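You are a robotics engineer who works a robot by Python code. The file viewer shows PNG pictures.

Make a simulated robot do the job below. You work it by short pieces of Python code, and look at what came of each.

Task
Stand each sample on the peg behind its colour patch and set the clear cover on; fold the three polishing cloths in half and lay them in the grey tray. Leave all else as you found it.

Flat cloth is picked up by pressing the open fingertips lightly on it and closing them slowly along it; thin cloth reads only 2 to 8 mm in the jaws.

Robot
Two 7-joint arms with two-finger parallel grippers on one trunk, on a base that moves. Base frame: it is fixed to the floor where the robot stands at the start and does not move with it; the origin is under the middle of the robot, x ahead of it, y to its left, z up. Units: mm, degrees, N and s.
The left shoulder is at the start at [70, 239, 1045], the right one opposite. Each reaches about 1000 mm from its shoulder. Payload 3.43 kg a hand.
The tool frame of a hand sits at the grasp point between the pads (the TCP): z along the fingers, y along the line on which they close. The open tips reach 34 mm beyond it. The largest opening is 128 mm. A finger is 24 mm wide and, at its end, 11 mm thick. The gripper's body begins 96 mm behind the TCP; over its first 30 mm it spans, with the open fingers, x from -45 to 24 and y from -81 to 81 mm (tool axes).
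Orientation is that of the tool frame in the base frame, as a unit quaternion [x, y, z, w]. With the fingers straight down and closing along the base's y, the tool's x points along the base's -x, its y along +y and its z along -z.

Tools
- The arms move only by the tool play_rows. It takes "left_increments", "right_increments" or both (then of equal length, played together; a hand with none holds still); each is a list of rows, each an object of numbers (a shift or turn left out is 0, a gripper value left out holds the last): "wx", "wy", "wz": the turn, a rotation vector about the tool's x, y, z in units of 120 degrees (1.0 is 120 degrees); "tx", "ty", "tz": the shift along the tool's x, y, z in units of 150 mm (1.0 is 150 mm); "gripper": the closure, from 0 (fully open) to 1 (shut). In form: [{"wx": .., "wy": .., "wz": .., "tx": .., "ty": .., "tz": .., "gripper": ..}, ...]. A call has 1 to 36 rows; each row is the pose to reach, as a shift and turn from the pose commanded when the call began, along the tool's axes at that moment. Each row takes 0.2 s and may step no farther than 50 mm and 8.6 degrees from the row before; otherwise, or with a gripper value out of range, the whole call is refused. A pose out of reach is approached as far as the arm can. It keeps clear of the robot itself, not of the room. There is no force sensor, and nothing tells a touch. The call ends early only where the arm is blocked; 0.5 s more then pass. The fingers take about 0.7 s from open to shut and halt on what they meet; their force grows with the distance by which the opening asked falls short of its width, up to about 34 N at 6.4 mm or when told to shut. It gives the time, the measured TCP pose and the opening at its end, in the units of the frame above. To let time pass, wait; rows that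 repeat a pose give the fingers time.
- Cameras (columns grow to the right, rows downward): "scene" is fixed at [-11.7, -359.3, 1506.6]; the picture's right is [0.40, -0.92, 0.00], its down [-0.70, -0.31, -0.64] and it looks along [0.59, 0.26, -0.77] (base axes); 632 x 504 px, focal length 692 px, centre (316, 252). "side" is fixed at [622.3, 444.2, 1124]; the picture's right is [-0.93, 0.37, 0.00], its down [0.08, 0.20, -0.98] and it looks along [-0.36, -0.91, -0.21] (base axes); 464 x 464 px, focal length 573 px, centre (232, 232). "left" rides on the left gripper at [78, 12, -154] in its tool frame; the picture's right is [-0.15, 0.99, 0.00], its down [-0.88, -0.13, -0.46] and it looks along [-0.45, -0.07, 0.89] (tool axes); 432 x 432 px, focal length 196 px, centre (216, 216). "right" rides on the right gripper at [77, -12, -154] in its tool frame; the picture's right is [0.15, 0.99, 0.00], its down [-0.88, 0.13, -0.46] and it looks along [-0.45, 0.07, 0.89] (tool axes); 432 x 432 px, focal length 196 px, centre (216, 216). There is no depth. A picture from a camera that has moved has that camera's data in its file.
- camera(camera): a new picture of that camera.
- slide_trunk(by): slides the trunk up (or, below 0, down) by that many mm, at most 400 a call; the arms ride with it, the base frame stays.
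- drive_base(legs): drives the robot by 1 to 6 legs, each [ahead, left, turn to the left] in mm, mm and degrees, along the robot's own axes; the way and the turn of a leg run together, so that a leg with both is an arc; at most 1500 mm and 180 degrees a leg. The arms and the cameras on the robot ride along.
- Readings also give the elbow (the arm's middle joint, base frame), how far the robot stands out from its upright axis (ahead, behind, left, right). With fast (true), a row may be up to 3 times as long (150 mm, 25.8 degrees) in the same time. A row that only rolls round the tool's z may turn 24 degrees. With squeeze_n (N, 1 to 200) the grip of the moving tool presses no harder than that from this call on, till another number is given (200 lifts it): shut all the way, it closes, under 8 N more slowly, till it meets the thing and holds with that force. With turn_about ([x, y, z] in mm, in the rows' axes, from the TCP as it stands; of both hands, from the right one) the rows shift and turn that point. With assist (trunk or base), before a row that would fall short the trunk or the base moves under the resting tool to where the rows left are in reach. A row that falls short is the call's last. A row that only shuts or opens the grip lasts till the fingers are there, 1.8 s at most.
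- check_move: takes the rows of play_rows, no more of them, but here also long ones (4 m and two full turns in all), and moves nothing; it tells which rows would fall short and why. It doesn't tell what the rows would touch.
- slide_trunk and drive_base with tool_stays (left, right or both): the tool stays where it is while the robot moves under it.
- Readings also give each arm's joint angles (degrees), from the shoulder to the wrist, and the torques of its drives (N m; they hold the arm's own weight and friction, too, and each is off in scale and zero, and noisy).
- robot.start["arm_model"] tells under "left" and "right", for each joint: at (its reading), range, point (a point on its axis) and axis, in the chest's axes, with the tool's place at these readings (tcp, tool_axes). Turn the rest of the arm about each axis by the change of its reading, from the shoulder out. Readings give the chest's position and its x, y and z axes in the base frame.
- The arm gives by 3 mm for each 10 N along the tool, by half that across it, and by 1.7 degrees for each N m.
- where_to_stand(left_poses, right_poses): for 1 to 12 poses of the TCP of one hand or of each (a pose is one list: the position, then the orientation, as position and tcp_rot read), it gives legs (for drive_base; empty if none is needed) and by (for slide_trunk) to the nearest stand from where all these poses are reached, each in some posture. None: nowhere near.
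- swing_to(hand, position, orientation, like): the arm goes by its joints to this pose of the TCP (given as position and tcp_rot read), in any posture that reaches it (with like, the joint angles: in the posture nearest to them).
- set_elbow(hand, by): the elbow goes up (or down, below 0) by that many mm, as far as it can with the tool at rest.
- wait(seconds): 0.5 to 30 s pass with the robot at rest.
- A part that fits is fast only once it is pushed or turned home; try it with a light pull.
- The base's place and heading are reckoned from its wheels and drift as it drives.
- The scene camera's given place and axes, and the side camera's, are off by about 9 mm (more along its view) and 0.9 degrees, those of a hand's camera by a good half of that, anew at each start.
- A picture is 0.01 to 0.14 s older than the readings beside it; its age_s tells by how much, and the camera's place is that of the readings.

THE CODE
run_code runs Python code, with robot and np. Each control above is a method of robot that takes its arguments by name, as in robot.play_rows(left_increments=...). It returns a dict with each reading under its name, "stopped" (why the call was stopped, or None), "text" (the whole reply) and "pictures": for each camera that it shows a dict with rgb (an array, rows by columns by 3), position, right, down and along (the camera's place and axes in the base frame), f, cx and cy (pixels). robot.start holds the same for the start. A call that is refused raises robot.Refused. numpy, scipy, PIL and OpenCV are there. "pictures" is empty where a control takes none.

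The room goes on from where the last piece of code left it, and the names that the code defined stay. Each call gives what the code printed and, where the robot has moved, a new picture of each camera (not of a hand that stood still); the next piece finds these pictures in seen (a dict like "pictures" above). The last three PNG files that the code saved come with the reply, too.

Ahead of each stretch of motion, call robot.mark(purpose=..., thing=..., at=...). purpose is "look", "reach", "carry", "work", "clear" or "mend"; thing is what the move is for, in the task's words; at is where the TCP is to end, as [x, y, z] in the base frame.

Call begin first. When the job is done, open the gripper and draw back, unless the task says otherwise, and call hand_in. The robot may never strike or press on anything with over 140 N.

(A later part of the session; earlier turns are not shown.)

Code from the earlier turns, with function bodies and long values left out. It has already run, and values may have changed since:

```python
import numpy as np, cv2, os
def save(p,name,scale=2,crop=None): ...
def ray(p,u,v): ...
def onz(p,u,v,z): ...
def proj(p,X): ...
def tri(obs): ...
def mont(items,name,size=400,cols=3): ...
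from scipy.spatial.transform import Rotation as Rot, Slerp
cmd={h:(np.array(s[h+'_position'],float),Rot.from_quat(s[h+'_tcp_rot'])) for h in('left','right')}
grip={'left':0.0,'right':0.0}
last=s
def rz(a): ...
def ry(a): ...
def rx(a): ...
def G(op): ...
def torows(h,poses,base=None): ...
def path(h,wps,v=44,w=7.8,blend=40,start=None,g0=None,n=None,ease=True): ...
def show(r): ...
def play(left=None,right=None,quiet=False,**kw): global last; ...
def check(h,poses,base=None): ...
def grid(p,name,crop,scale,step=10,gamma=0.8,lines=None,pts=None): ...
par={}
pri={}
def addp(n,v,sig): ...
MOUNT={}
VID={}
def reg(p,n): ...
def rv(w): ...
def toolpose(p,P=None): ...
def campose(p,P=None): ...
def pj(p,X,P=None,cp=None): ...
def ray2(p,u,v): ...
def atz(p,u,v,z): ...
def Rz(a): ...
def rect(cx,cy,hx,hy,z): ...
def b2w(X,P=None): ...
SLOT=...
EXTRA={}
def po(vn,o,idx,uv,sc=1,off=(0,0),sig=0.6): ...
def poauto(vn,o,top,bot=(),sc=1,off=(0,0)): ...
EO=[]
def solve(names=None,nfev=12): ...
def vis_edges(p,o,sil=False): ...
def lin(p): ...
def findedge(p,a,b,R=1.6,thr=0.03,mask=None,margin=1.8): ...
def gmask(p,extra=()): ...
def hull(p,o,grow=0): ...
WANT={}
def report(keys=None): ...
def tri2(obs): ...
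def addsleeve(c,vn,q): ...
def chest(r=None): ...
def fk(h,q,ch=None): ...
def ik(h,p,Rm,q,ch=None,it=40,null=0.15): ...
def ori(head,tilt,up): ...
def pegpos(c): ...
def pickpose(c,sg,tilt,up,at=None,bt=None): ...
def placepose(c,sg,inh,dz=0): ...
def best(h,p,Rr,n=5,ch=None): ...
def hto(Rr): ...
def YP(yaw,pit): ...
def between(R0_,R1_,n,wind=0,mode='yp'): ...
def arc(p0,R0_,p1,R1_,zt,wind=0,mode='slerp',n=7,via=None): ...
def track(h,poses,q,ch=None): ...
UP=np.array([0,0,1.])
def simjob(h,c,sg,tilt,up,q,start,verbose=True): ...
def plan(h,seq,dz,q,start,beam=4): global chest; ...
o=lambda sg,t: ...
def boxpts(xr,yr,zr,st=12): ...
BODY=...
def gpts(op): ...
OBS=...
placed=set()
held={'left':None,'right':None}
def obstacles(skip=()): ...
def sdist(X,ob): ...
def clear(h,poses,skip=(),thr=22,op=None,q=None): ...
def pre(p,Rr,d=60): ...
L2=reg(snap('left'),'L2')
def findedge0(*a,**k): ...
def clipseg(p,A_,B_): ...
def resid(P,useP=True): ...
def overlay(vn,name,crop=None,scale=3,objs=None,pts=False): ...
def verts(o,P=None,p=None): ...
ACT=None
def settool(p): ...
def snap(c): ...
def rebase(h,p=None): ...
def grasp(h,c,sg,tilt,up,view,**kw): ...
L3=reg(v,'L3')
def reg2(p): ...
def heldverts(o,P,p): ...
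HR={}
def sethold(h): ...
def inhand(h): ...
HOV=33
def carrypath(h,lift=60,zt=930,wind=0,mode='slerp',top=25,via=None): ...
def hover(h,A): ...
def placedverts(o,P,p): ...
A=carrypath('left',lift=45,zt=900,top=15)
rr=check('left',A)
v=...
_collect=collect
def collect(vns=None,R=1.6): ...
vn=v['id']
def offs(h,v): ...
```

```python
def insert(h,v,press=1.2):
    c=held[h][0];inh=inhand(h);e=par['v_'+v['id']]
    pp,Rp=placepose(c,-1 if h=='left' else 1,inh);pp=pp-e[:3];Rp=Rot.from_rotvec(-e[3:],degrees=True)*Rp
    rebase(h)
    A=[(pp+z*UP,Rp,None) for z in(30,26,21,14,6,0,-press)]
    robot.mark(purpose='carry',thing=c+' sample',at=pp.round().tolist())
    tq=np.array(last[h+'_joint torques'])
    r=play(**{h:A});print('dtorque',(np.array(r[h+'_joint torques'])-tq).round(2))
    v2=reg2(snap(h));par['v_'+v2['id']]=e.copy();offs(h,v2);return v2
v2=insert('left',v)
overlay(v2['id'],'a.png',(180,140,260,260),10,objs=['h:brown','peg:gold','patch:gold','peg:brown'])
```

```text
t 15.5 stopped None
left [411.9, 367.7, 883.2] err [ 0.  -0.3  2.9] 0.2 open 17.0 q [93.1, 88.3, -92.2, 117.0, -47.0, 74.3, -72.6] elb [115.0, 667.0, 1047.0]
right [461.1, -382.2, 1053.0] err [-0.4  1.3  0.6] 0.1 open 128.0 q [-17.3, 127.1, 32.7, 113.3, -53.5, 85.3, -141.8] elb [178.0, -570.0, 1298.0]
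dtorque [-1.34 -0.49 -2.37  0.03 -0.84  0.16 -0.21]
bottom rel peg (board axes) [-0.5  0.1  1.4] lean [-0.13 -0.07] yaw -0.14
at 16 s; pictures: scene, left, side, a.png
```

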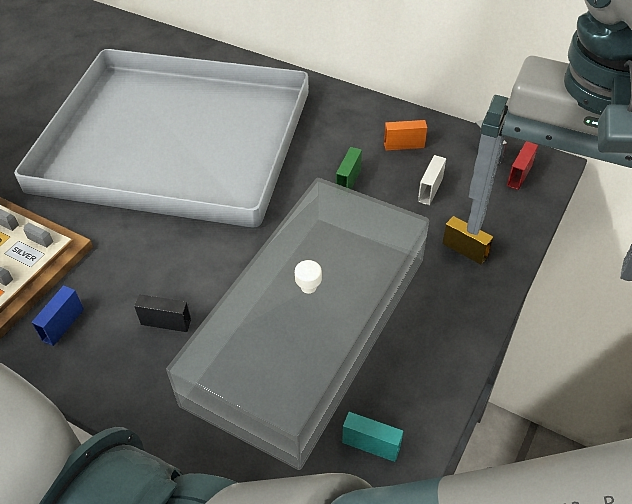

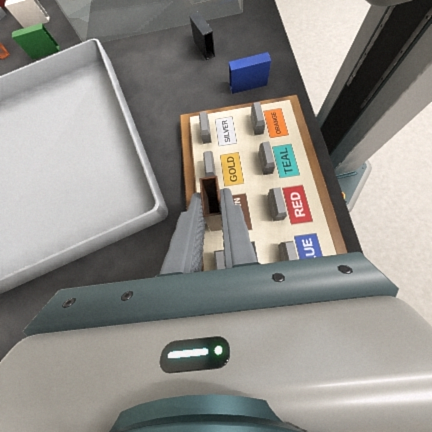

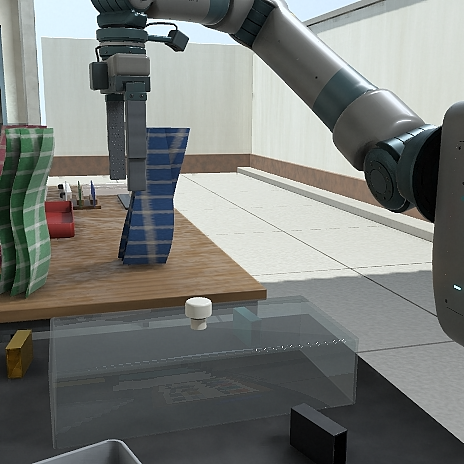

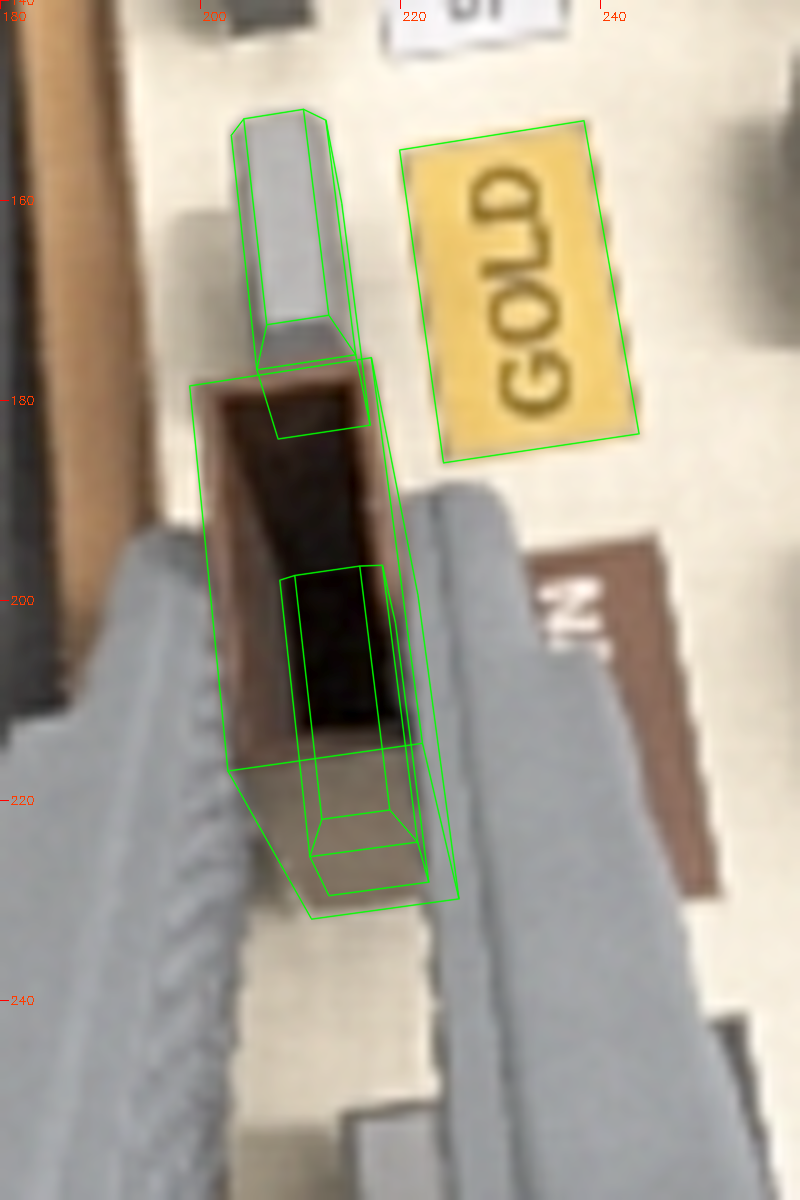

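```python
def release(h,d=52,op=38):
    c=held[h][0];p,Rr=cmd[h];p1=pre(p,Rr,d)
    robot.mark(purpose='clear',thing=c+' sample',at=p1.round().tolist())
    A=[(p,Rr,G(op))]+path(h,[(p1,Rr,G(op))],v=30,g0=G(op),ease=False)
    r=play(**{h:A},quiet=True);held[h]=None;placed.add(c);addp('p:'+c,[0,0,0],[1,1,3]);print('released',c,r['stopped'],r[h+'_opening'])
def reachpath(h,c,sg,tilt,up,wind=0,mode='slerp',zt=950,d=62,op=50,via=None,**kw):
    p,Rr,inh=pickpose(c,sg,tilt,up,**kw);p1=pre(p,Rr,d)
    A=path(h,arc(*cmd[h],p1,Rr,zt,wind,mode,via=via));g0=grip[h]
    A=[(a,b,g0+(G(op)-g0)*min(1,(k+1)/(len(A)-2))) for k,(a,b,g) in enumerate(A)]
    clear(h,A+[(p,Rr,G(op))]);return A,(p,Rr,inh)
def chain(h,A,pk,c,wind=0,mode='slerp',via=None):
    p,Rr,inh=pk;pp,Rp=placepose(c,-1 if h=='left' else 1,inh)
    B=A[1::2]+[A[-1],(p,Rr,None),(p+60*UP,Rr,None)]+arc(p+60*UP,Rr,pp+58*UP,Rp,950,wind,mode,via=via)+[(pp,Rp,None)]
    return 'every row' in check(h,B)['text']
def reach(h,c,A,pk,objs=()):
    robot.mark(purpose='reach',thing=c+' sample',at=pk[0].round().tolist())
    play(**{h:A});v=reg2(snap(h));WANT[v['id']]=(['s:'+c]+list(objs),[]);return v
release('left')
A,pk=reachpath('left','black',-1,30,0,zt=960)
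ok=chain('left',A,pk,'black')
```

```text
released brown None 38.0
clearances 13 rows {'fing/table': (9, 12), 'fing/cover': (15, 12), 'fing/s:black': (16, 12), 'body/knob': (20, 12)}
every row is in reach
at 17 s; pictures: scene, left, side
```

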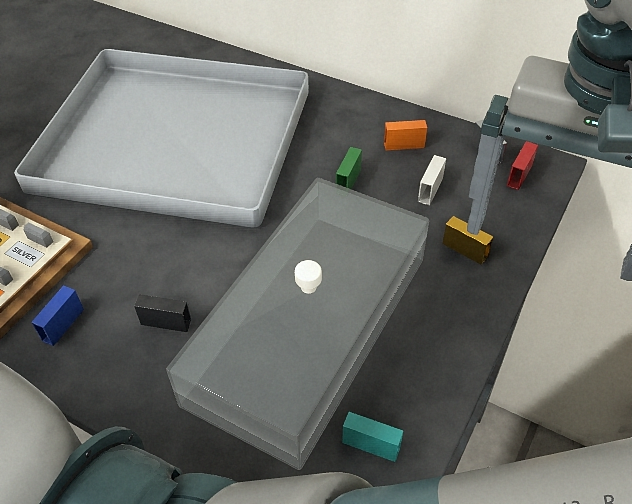

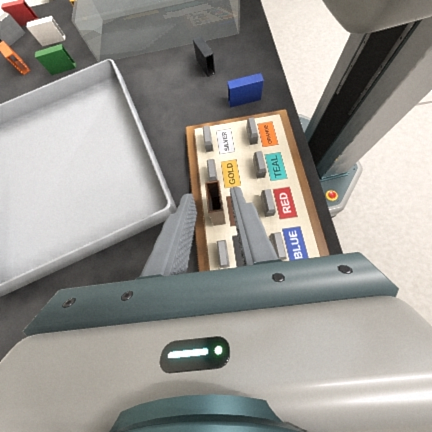

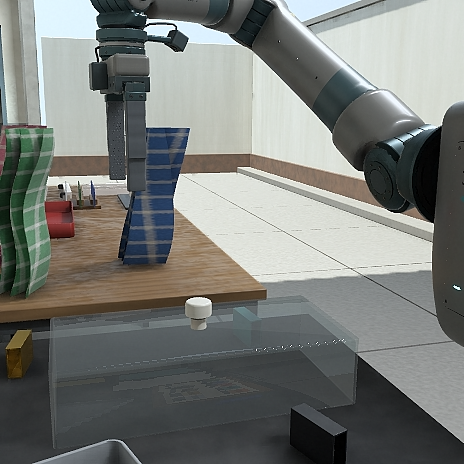

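```python
v=reach('left','black',A,pk,['s:blue','wood','plate','peg:silver','peg:orange','patch:silver','patch:orange'])
def refine(v,names,R=2):
    global ACT
    vn=v['id'];old={n:par[n].copy() for n in names}
    for it in range(2):
        collect([vn],R=R);s_=solve(list(names)+['v_'+vn],nfev=6)
    for n in names: print(n,par[n].round(1),'change',(par[n]-old[n]).round(1))
    print('v',par['v_'+vn].round(2),'edges',sum(len(e[4]) for e in EO if e[0]==vn))
refine(v,['s:black'])
overlay(v['id'],'a.png',(120,80,360,290),5,objs=WANT[v['id']][0]+['p:brown'])
```

```text
t 20.0 stopped None
left [371.4, -23.8, 904.6] err [-0.7 -1.5  0.7] 0.1 open 50.0 q [117.4, -4.7, -104.5, 109.3, -54.0, 93.4, 26.4] elb [451.0, 173.0, 1233.0]
right [461.4, -383.1, 1052.4] err [-0.1  0.4  0. ] 0.1 open 128.0 q [-17.2, 127.3, 32.8, 113.5, -53.4, 85.4, -141.6] elb [177.0, -569.0, 1298.0]
s:black [363.5  14.8 -77.1] change [-0.  -0.  -0.1]
v [ 0.82  0.17  0.08  0.02 -0.01  0.  ] edges 135
at 20 s; pictures: scene, left, side, a.png
```

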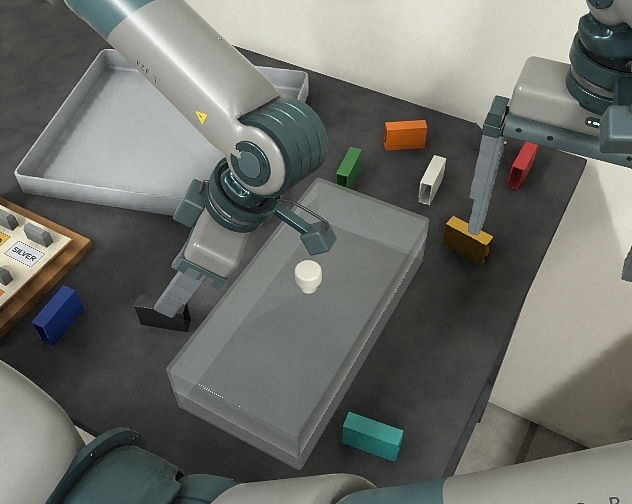

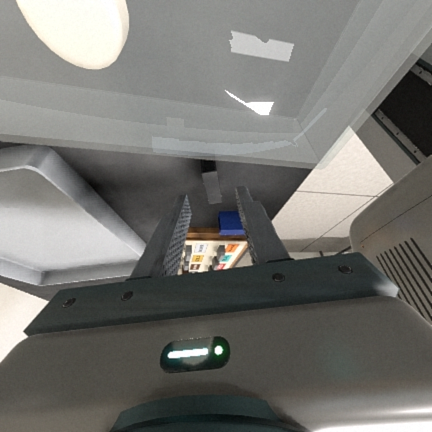

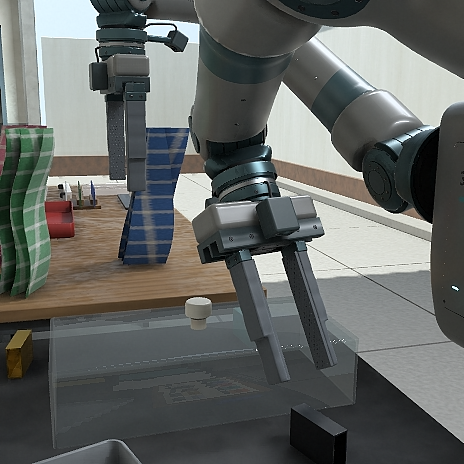

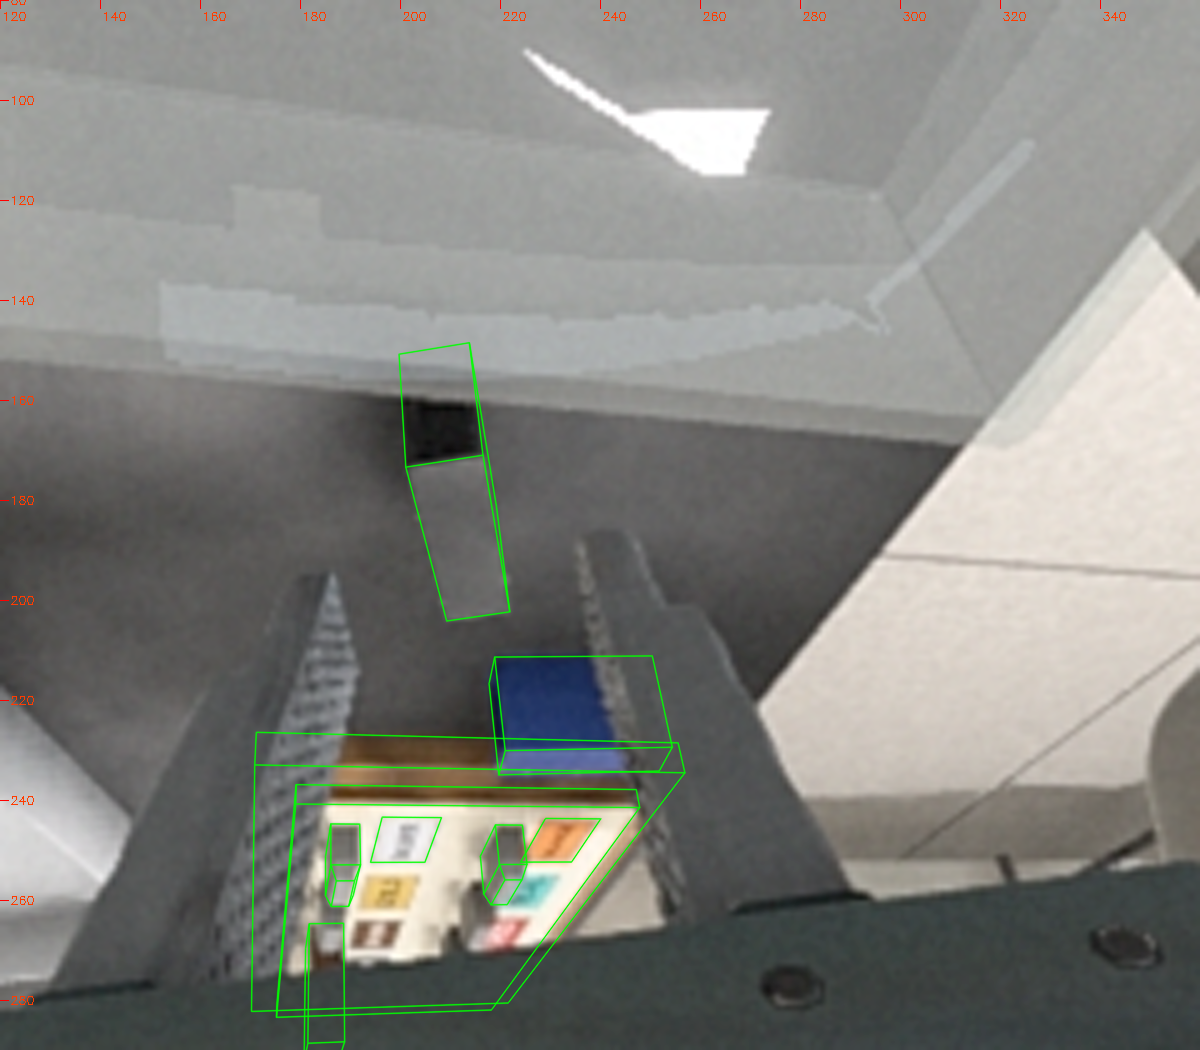

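```python
def take(h,c,sg,tilt,up,v,gk={},**kw):
    vg=grasp(h,c,sg,tilt,up,v,**gk)
    assert 15<last[h+'_opening']<19.5
    sethold(h);rebase(h,vg)
    A=carrypath(h,**kw);res=clear(h,A);rr=check(h,A)
    bad={k:d for k,d in res.items() if d[0]<8 and not(k[1]=='table' and d[1]==0)}
    assert 'every row' in rr['text'] and not bad,bad
    return aim(h,A)
def aim(h,A):
    c=held[h][0];v=hover(h,A);refine(v,[]);offs(h,v)
    overlay(v['id'],'a.png',(150,110,310,280),6,objs=[o for o in WANT[v['id']][0] if o not in('wood','plate')]);return v
v=take('left','black',-1,30,0,v,lift=55,zt=950,top=30)
```

```text
t 23.4 stopped None
left [368.6, -6.4, 844.2] err [1.  0.4 0.2] 0.3 open 17.0 q [112.4, -4.2, -109.2, 113.3, -60.2, 88.5, 29.3] elb [467.0, 177.0, 1197.0]
right [461.6, -383.7, 1052.1] err [ 0.1 -0.2 -0.3] 0.2 open 128.0 q [-17.2, 127.2, 32.8, 113.4, -53.4, 85.4, -141.6] elb [177.0, -570.0, 1298.0]
in hand [-7.6  0.5 32.4] planned [-6.8  0.  32.2]
clearances 15 rows {'held/s:brown': (3, 11), 'held/peg:black': (11, 14), 'held/table': (21, 0)}
every row is in reach
Traceback (most recent call last):
  File "code27", line 13, in <module>
    v=take('left','black',-1,30,0,v,lift=55,zt=950,top=30)
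  File "code27", line 8, in take
    assert 'every row' in rr['text'] and not bad,bad
           ^^^^^^^^^^^^^^^^^^^^^^^^^^^^^^^^^^^^^
AssertionError: {('held', 's:brown'): (3, 11)}
at 23 s; pictures: scene, left, side
```

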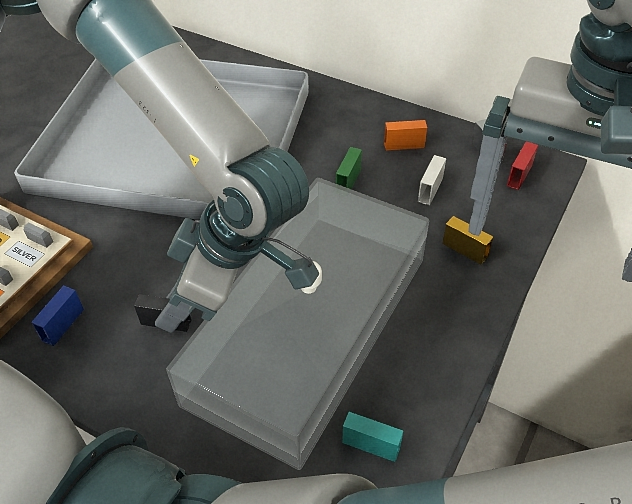

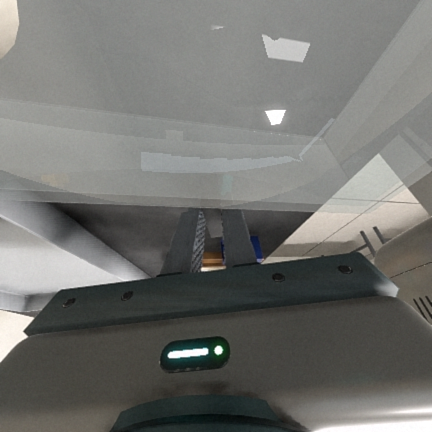

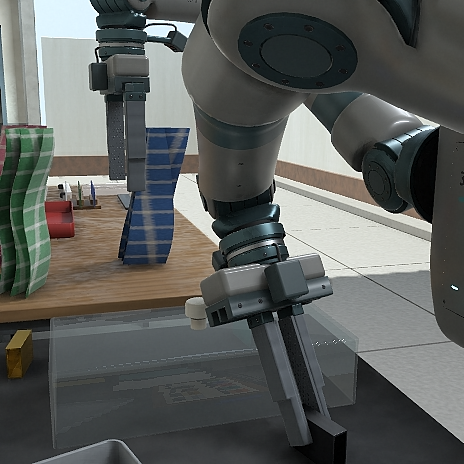

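```python
A=carrypath('left',lift=55,zt=970,top=58);res=clear('left',A);rr=check('left',A)
assert 'every row' in rr['text'] and min(d[0] for d in res.values())>=8
v=aim('left',A)
```

```text
clearances 16 rows {'held/peg:black': (11, 15), 'held/table': (21, 0), 'held/s:brown': (22, 15)}
every row is in reach
t 27.2 stopped None
left [420.1, 436.8, 911.3] err [1.7 2.  2.4] 0.5 open 17.0 q [91.0, 90.1, -92.8, 100.6, -30.8, 85.0, -89.1] elb [102.0, 668.0, 1044.0]
right [461.5, -381.9, 1052.8] err [0.  1.6 0.4] 0.1 open 128.0 q [-17.3, 127.2, 32.8, 113.2, -53.4, 85.4, -141.8] elb [177.0, -570.0, 1297.1]
v [ 0.4   0.09  0.18  0.06  0.1  -0.06] edges 301
bottom rel peg (board axes) [ 1.1  3.2 34.9] lean [-0.26  0.43] yaw 0.22
at 27 s; pictures: scene, left, side, a.png
```

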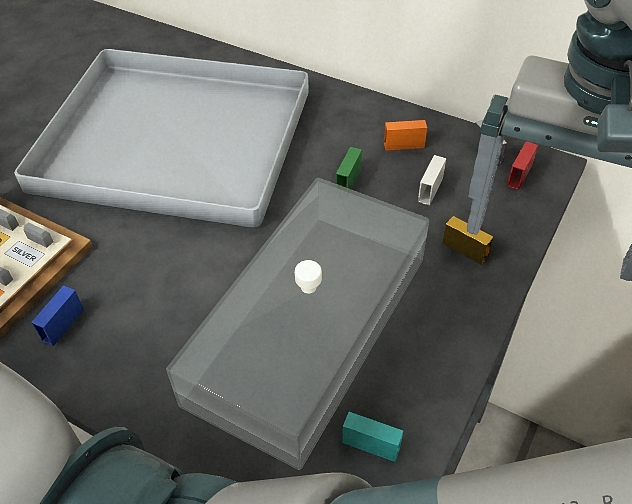

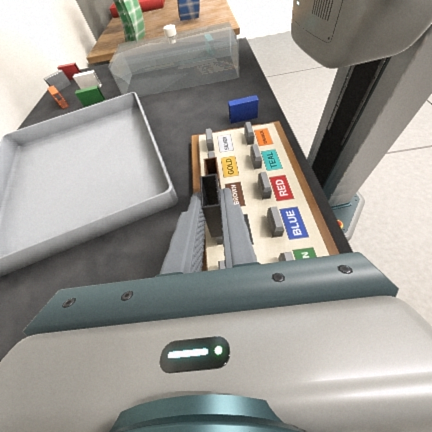

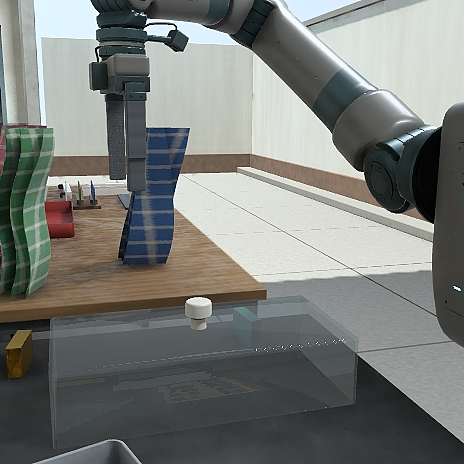

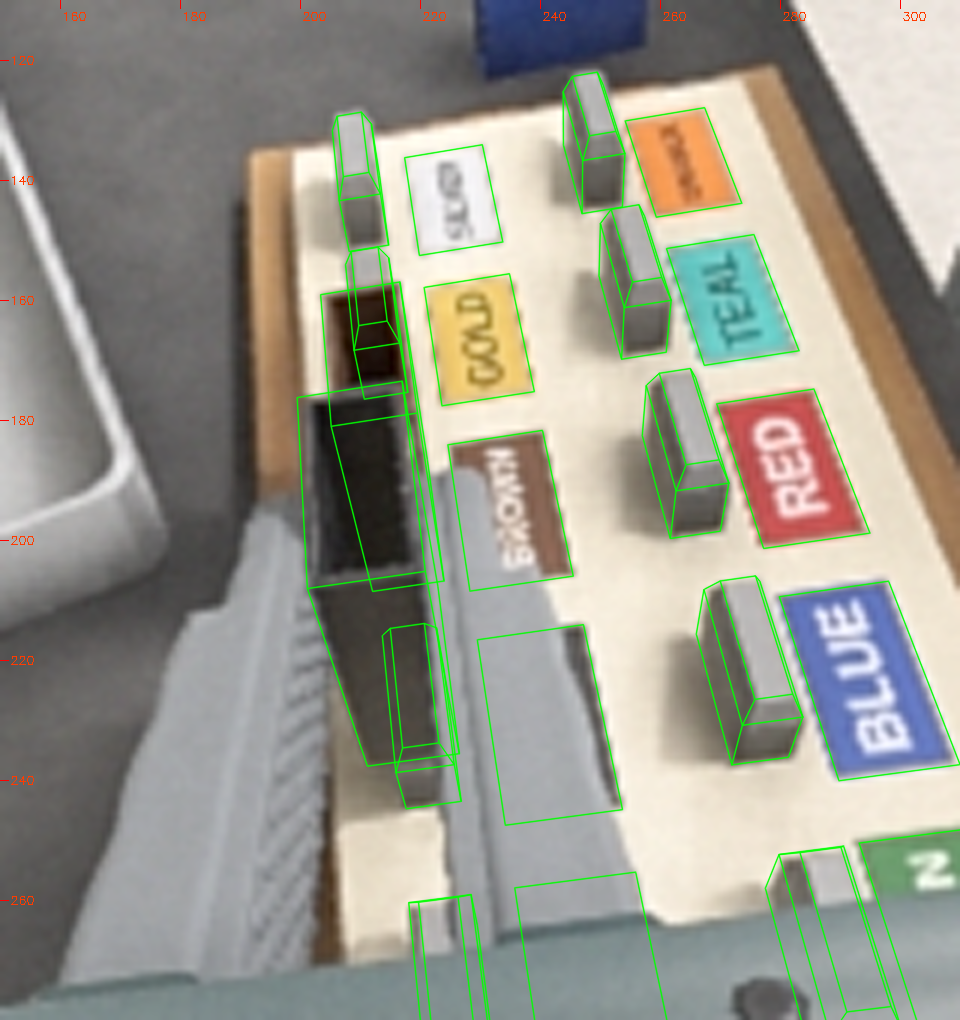

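```python
def seat(h,v,press=0.5):
    c=held[h][0];v2=insert(h,v,press)
    t,Rt=toolpose(v2);cen,Rs=inhand(h);z=(t+Rt@(cen+Rs[:,0]*30))[2]-pegpos(c)[2]
    overlay(v2['id'],'b.png',(170,140,270,270),7,objs=['h:'+c]+['p:'+k for k in placed]+['patch:'+k for k in SLOT])
    assert z<3,z
    release(h)
seat('left',v)
A,pk=reachpath('left','blue',-1,45,0,zt=960)
ok=chain('left',A,pk,'blue')
```

```text
t 28.9 stopped None
left [418.7, 434.2, 876.8] err [ 0.7 -0.5  1.6] 0.3 open 17.0 q [87.3, 89.9, -94.9, 100.6, -30.7, 81.8, -94.2] elb [103.0, 668.0, 1040.0]
right [461.4, -382.0, 1052.9] err [-0.1  1.5  0.5] 0.1 open 128.0 q [-17.3, 127.2, 32.8, 113.2, -53.4, 85.4, -141.8] elb [177.0, -570.0, 1297.1]
dtorque [-0.77  0.61 -1.69 -0.09 -1.06  0.35  0.01]
bottom rel peg (board axes) [ 0.3 -0.   0.6] lean [ 0.01 -0.19] yaw 0.25
released black None 38.0
clearances 19 rows {'fing/table': (7, 18), 'fing/wood': (14, 18), 'fing/s:blue': (16, 18), 'fing/s:black': (17, 0)}
every row is in reach
at 30 s; pictures: scene, left, side, b.png
```

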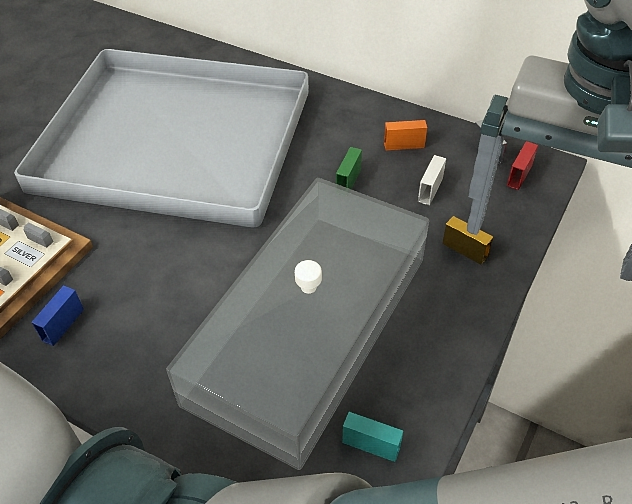

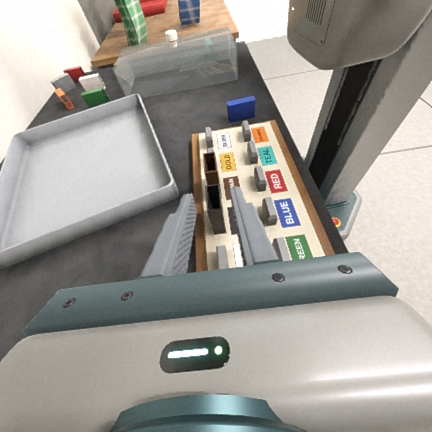

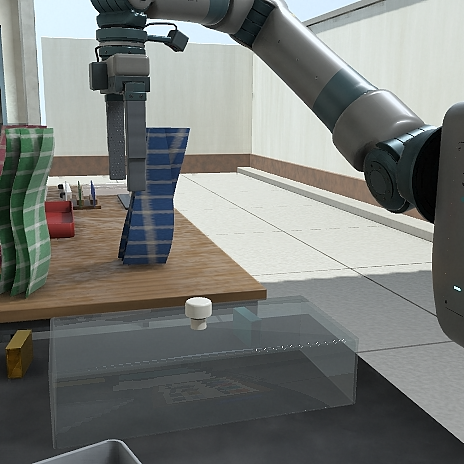

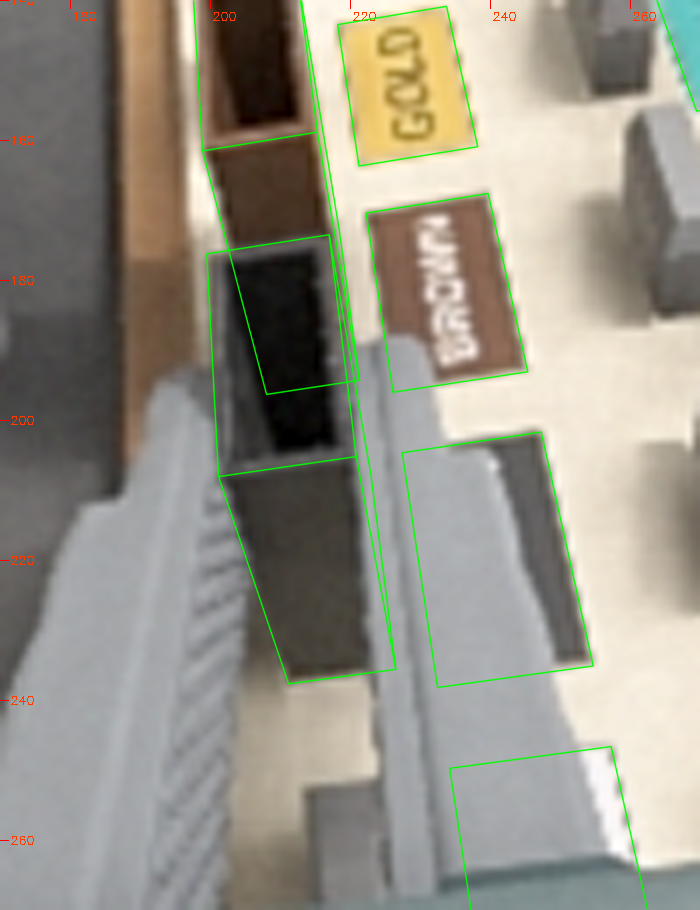

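```python
v=reach('left','blue',A,pk,['wood','plate','peg:silver','peg:orange','patch:silver','patch:orange'])
refine(v,['s:blue'])
overlay(v['id'],'c.png',(120,80,360,290),4)
assert np.abs(par['v_'+v['id']][:3]).max()<2
v=take('left','blue',-1,45,0,v,lift=55,zt=965,top=45)
```

```text
t 35.2 stopped None
left [362.9, 127.8, 897.2] err [-0.  -1.9  1.3] 0.3 open 50.0 q [106.7, 32.4, -108.3, 115.6, -37.5, 87.5, 72.3] elb [435.0, 443.0, 1144.0]
right [461.6, -383.5, 1052.2] err [ 0.1  0.  -0.2] 0.2 open 128.0 q [-17.1, 127.1, 32.7, 113.4, -53.5, 85.4, -141.7] elb [176.0, -571.0, 1297.0]
s:blue [310.2 130.4  -1. ] change [ 0.   0.1 -0.2]
v [ 0.26  0.74 -0.06 -0.06  0.03 -0.08] edges 282
t 38.5 stopped None
left [338.6, 130.9, 838.5] err [-0.3  1.7 -0.2] 0.4 open 17.2 q [101.3, 32.9, -111.0, 119.6, -43.5, 81.8, 73.3] elb [441.0, 446.0, 1107.0]
right [461.7, -383.6, 1052.1] err [ 0.2 -0.1 -0.3] 0.2 open 128.0 q [-17.1, 127.1, 32.7, 113.4, -53.5, 85.4, -141.7] elb [176.0, -571.0, 1297.0]
in hand [-7.6  0.9 33.7] planned [-7.1 -0.  34. ]
clearances 20 rows {'held/peg:blue': (11, 19), 'held/table': (21, 0)}
every row is in reach
t 43.8 stopped None
left [347.2, 436.4, 915.7] err [0.2 0.5 0.4] 0.3 open 17.0 q [103.4, 99.5, -94.8, 116.3, -44.6, 88.0, -76.3] elb [33.0, 667.0, 1034.0]
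right [461.6, -382.0, 1052.7] err [0.1 1.5 0.3] 0.1 open 128.0 q [-17.4, 127.2, 32.8, 113.2, -53.5, 85.3, -141.8] elb [178.0, -570.0, 1298.0]
v [-0.2  -0.14 -0.04  0.08  0.1   0.05] edges 301
bottom rel peg (board axes) [-0.3  1.  33.1] lean [0.26 0.21] yaw 0.11
at 44 s; pictures: scene, left, side, c.png, a.png
```

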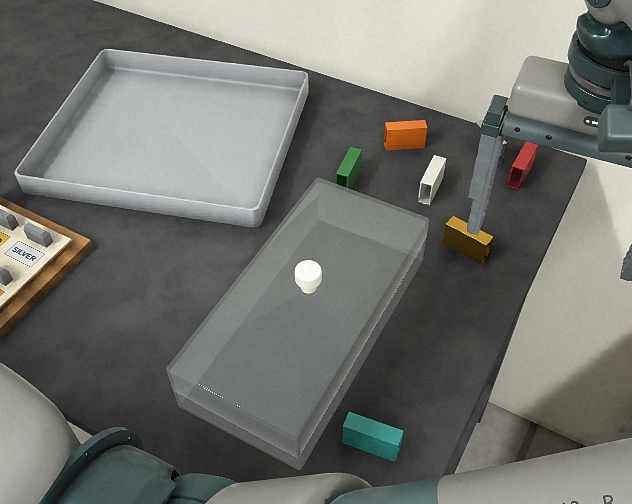

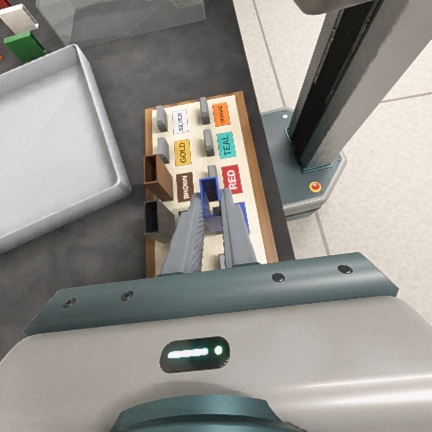

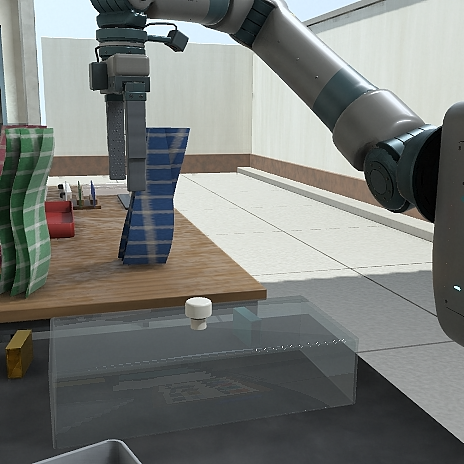

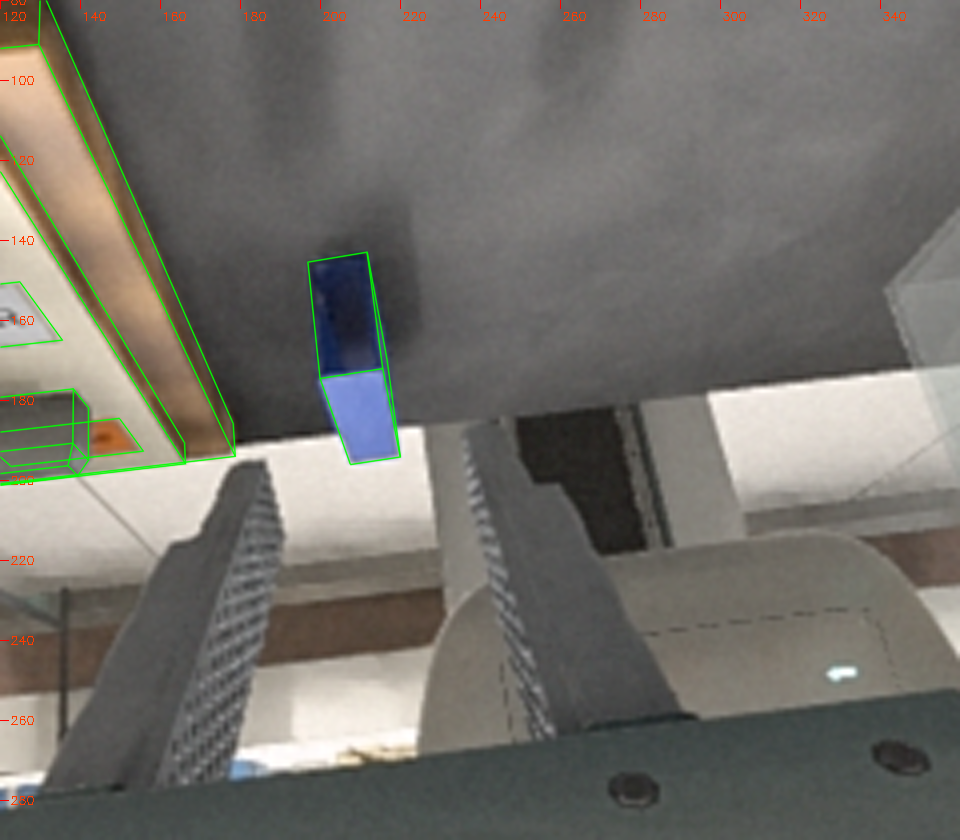

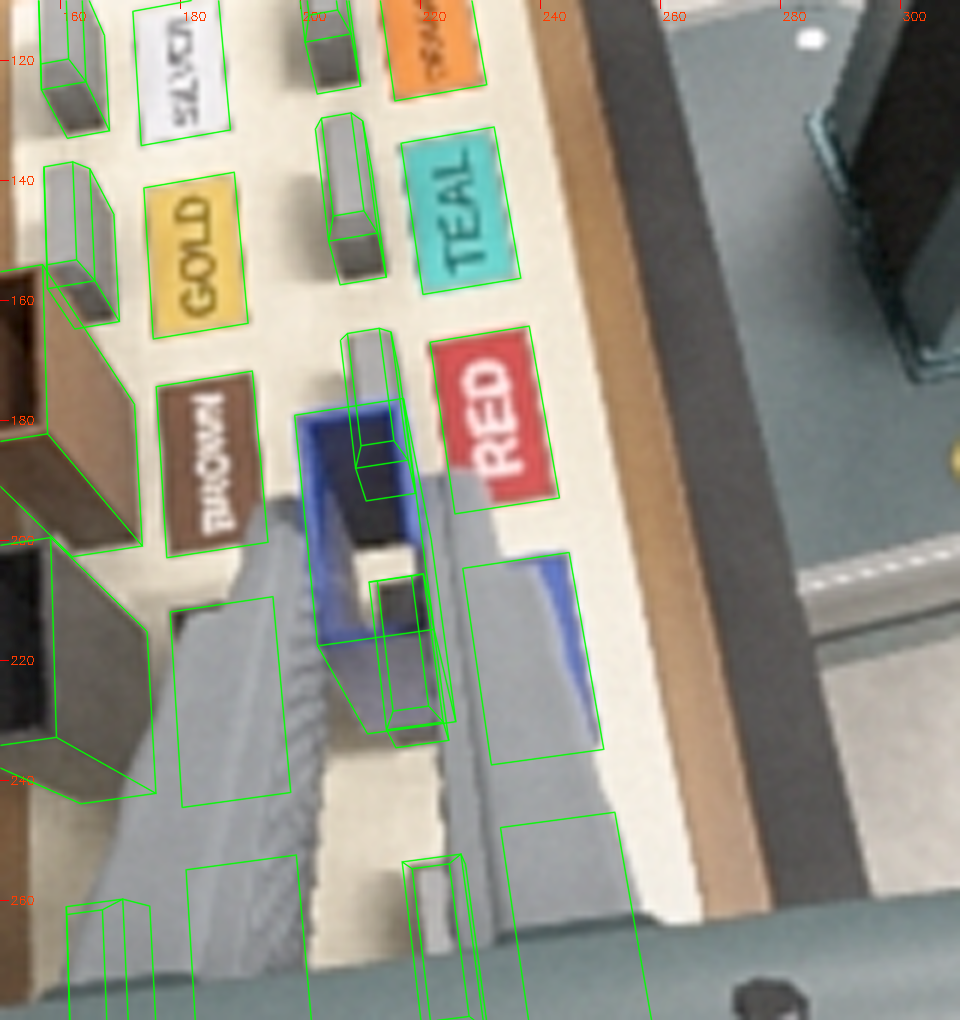

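```python
seat('left',v)
A,pk=reachpath('left','white',1,35,0,zt=975)
ok=chain('left',A,pk,'white')
```

```text
t 45.5 stopped None
left [347.5, 435.6, 882.9] err [ 0.3 -0.5  1.1] 0.3 open 17.0 q [100.4, 99.6, -97.7, 116.4, -46.2, 84.4, -79.9] elb [32.0, 667.0, 1034.0]
right [461.4, -381.9, 1052.8] err [-0.1  1.6  0.4] 0.1 open 128.0 q [-17.4, 127.2, 32.8, 113.2, -53.5, 85.3, -141.8] elb [178.0, -570.0, 1298.0]
dtorque [-0.09  1.32  0.22  0.61  0.15 -0.21 -0.05]
bottom rel peg (board axes) [-0.4 -0.   0. ] lean [-0.29  0.02] yaw 0.14
released blue None 38.0
clearances 20 rows {'fing/table': (8, 19), 'fing/s:white': (16, 19), 'fing/s:blue': (21, 0)}
every row is in reach
at 47 s; pictures: scene, left, side, b.png
```

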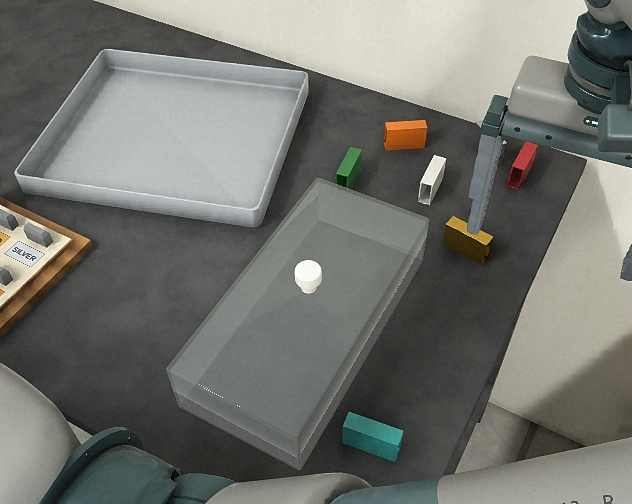

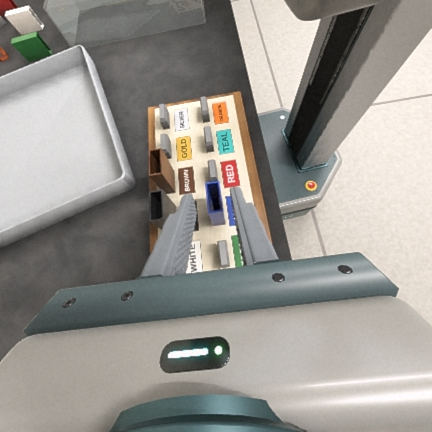

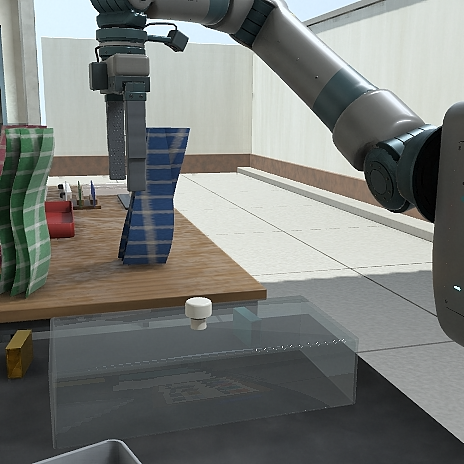

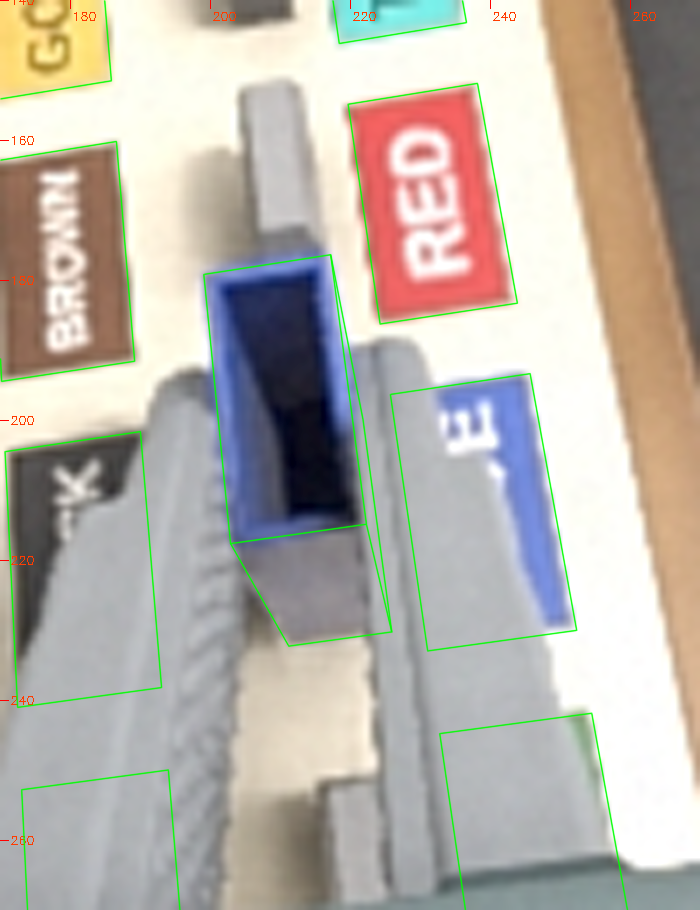

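```python
v=reach('left','white',A,pk,['s:green','s:orange','s:red','s:gold'])
refine(v,['s:white','s:orange','s:red','s:green'])
overlay(v['id'],'a.png',objs=WANT[v['id']][0]+['s:silver'])
VW=v
```

```text
t 52.2 stopped None
left [671.0, -212.6, 901.2] err [ 0.4 -0.5 -0.4] 0.3 open 50.0 q [107.6, -12.3, -104.8, 76.0, -104.4, 75.1, -88.1] elb [465.0, 117.0, 1162.0]
right [461.6, -383.7, 1052.1] err [ 0.1 -0.2 -0.3] 0.2 open 128.0 q [-17.2, 127.2, 32.8, 113.6, -53.4, 85.3, -141.5] elb [177.0, -570.0, 1299.0]
s:white [ 713.8 -212.7   -0.8] change [0.1 0.  0.1]
s:orange [ 791.5 -145.7  -62.7] change [-0.  -0.  -0.9]
s:red [ 794.3 -323.2   -6.4] change [ 0.1 -0.1  0.3]
s:green [684.1 -97.4   2.7] change [-0.2 -0.  -0.2]
v [ 0.96  0.12 -0.6   0.06  0.06 -0.01] edges 274
at 52 s; pictures: scene, left, side, a.png
```

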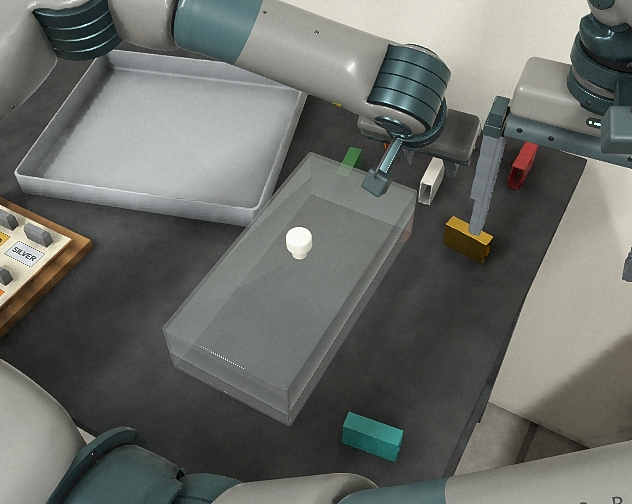

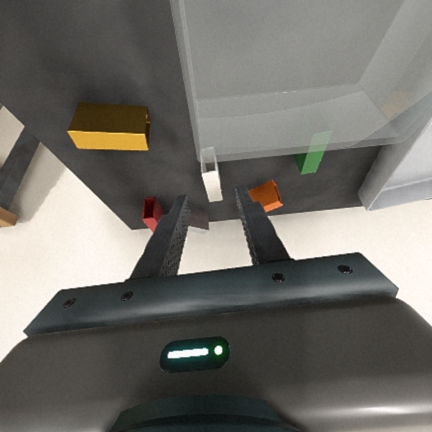

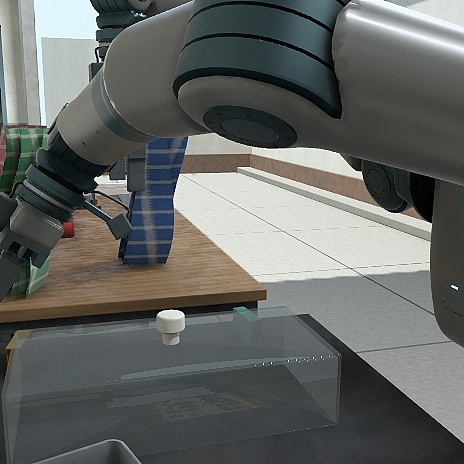

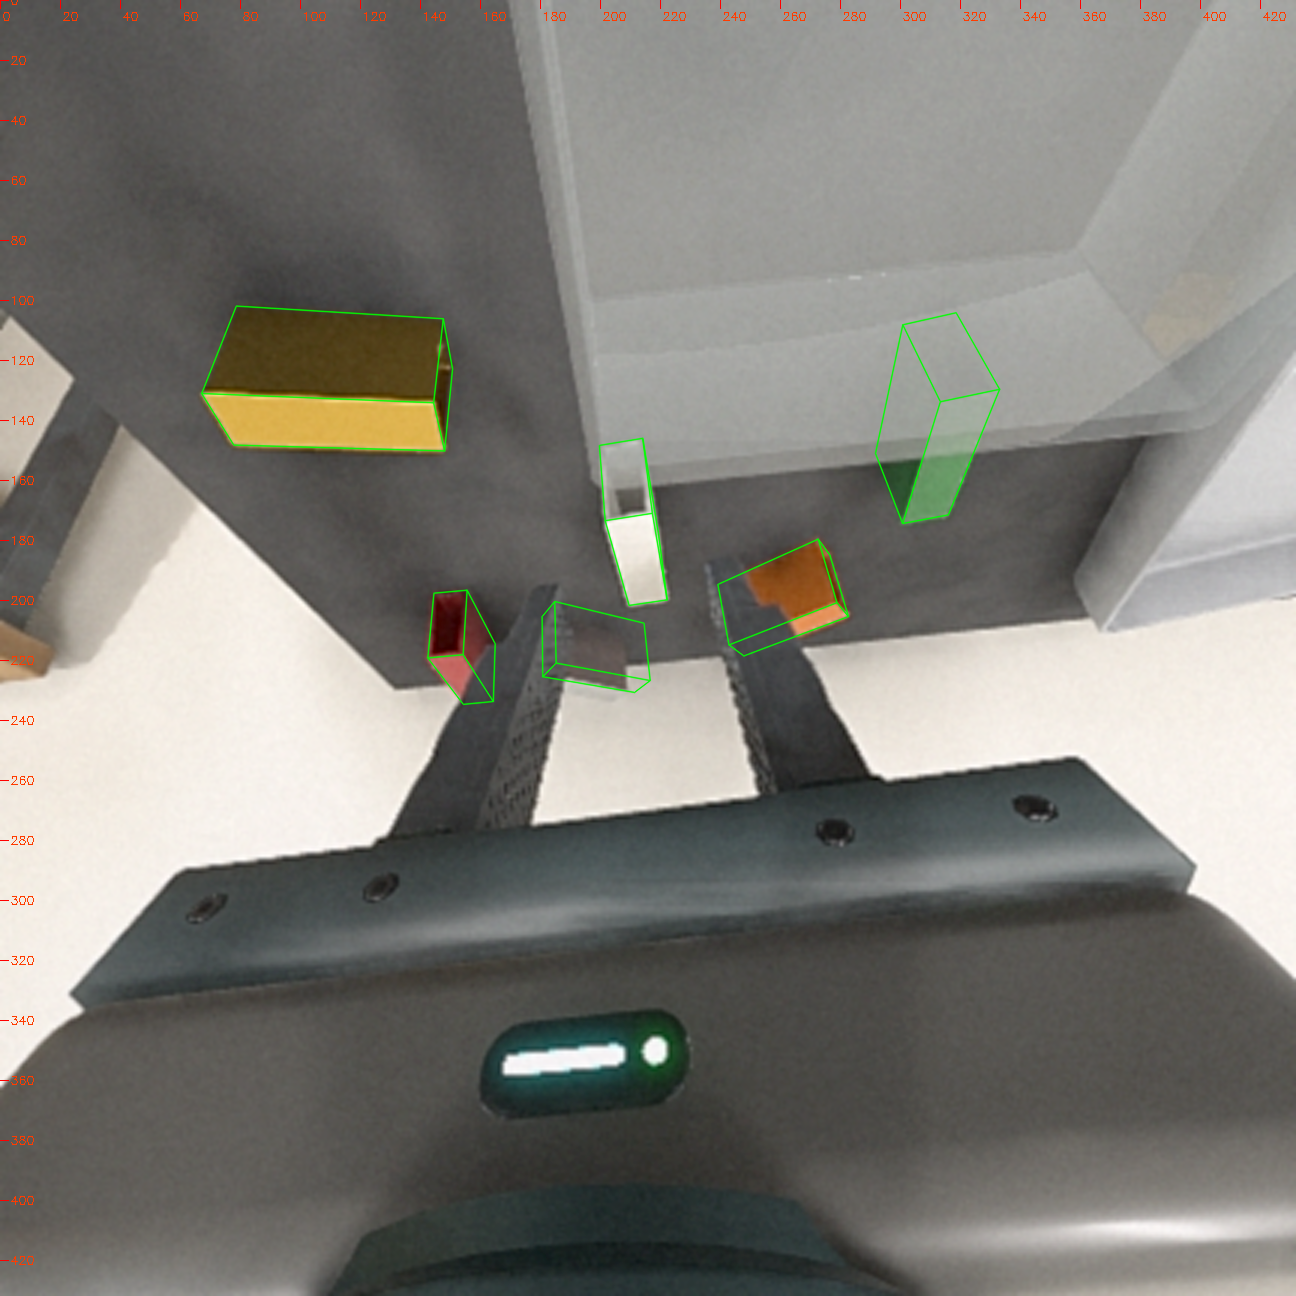

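```python
S2=reg2(snap('scene'));D2=reg2(snap('side'))
def coververts(o,P,p):
    q=P[o];d=P['cvdim'];return np.r_[rect(0,0,d[0],d[1],0),rect(0,0,d[0],d[1],d[2])]@Rz(q[2]).T+[q[0],q[1],P['z0'][0]]
EXTRA['cv']=coververts
addp('cvdim',[163,79,78],5);addp('cv:0',[428.5,-151.5,-4.7],[20,20,10]);addp('cv:1',[460,-125,-4.7],[40,40,10])
po('S1','cv:0',[6,5,4,7,3,0],[(318,177.5),(429,219),(299,435.5),(166.5,370),(180,407),(300,469.5)],sig=1)
po('L0','cv:0',[6,5],[(171,223.5),(81,229.5)],sig=1);po('D1','cv:0',[6,5,4,7],[(49,376),(51,318),(301,295),(359,339)],sig=1);po('R0','cv:0',[4],[(369,34)],sig=1)
po(S2['id'],'cv:1',[6,5,4,7,3,0],[(309,152),(416,191),(288,390),(162,329),(175,366),(290,425)],sig=1.5)
po(VW['id'],'cv:1',[5,6],[(198,162),(403,142)],sig=1.5)
WANT['S1'][0].append('cv:0');WANT[S2['id']]=(['cv:1','s:teal','s:gold','wood','plate'],[[(300,100),(440,100),(400,200),(340,200)]]);WANT[D2['id']]=(['cv:1'],[])
solve(['cvdim','cv:0','cv:1'],nfev=8)
for it in range(2): collect(['S1',S2['id'],D2['id']]);sd=solve(['cvdim','cv:0','cv:1'],nfev=6)
report(['cvdim','cv:0','cv:1'])
print('knob',tri2([(S2,299,238),(D2,171,313)]))
overlay(S2['id'],'a.png',scale=2);overlay(D2['id'],'b.png',(0,250,464,464),3)
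Q=[]
q=np.array([100.4,99.6,-97.7,116.4,-46.2,84.4,-79.9])
for p_,R_,g in A:
    X=np.r_[BODY,gpts(50)]@R_.as_matrix().T+p_;q,e,pts=ik('left',p_,R_.as_matrix(),q,it=10,null=.12)
    print(p_.round(),'lowest',X[:,2].min().round(),'cover',sdist(X,OBS['cover']).round(),'knob',sdist(X,OBS['knob']).round(),'elbow',pts[3].round())
```

```text
cvdim [164.93  79.3   79.56] [0.06 0.06 0.1 ]
cv:0 [ 429.02 -151.29   -4.73] [0.11 0.09 0.04]
cv:1 [ 470.68 -120.77   -5.22] [0.06 0.08 0.03]
knob (array([ 468.6, -122.2,  911.2]), [[0.6, -0.7], [1.0, 0.5]])
[358. 438. 937.] lowest 903.0 cover 470.0 knob 539.0 elbow [  50.  668. 1043.]
[375. 402. 952.] lowest 915.0 cover 436.0 knob 502.0 elbow [  84.  668. 1052.]
[393. 365. 966.] lowest 927.0 cover 403.0 knob 465.0 elbow [ 124.  664. 1061.]
[411. 328. 974.] lowest 933.0 cover 369.0 knob 428.0 elbow [ 168.  656. 1071.]
[429. 290. 975.] lowest 933.0 cover 332.0 knob 389.0 elbow [ 215.  641. 1082.]
[448. 251. 975.] lowest 932.0 cover 295.0 knob 351.0 elbow [ 261.  620. 1095.]
[466. 213. 975.] lowest 931.0 cover 259.0 knob 315.0 elbow [ 306.  592. 1109.]
[485. 174. 975.] lowest 931.0 cover 224.0 knob 280.0 elbow [ 346.  559. 1124.]
[503. 136. 975.] lowest 931.0 cover 189.0 knob 248.0 elbow [ 380.  520. 1140.]
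[522.  97. 975.] lowest 932.0 cover 155.0 knob 219.0 elbow [ 409.  479. 1156.]
[540.  59. 975.] lowest 932.0 cover 124.0 knob 195.0 elbow [ 431.  435. 1172.]
[559.  20. 975.] lowest 932.0 cover 96.0 knob 179.0 elbow [ 447.  390. 1186.]
[577. -18. 975.] lowest 932.0 cover 76.0 knob 172.0 elbow [ 458.  344. 1197.]
[596. -57. 975.] lowest 933.0 cover 69.0 knob 172.0 elbow [ 464.  297. 1206.]
[614. -94. 971.] lowest 929.0 cover 58.0 knob 168.0 elbow [ 468.  253. 1209.]
[ 631. -129.  956.] lowest 916.0 cover 52.0 knob 142.0 elbow [ 470.  212. 1202.]
[ 647. -162.  934.] lowest 896.0 cover 58.0 knob 115.0 elbow [ 471.  173. 1187.]
[ 663. -196.  913.] lowest 877.0 cover 65.0 knob 94.0 elbow [ 469.  135. 1167.]
[ 671. -212.  902.] lowest 867.0 cover 68.0 knob 88.0 elbow [ 467.  116. 1154.]
at 52 s; pictures: a.png, b.png
```

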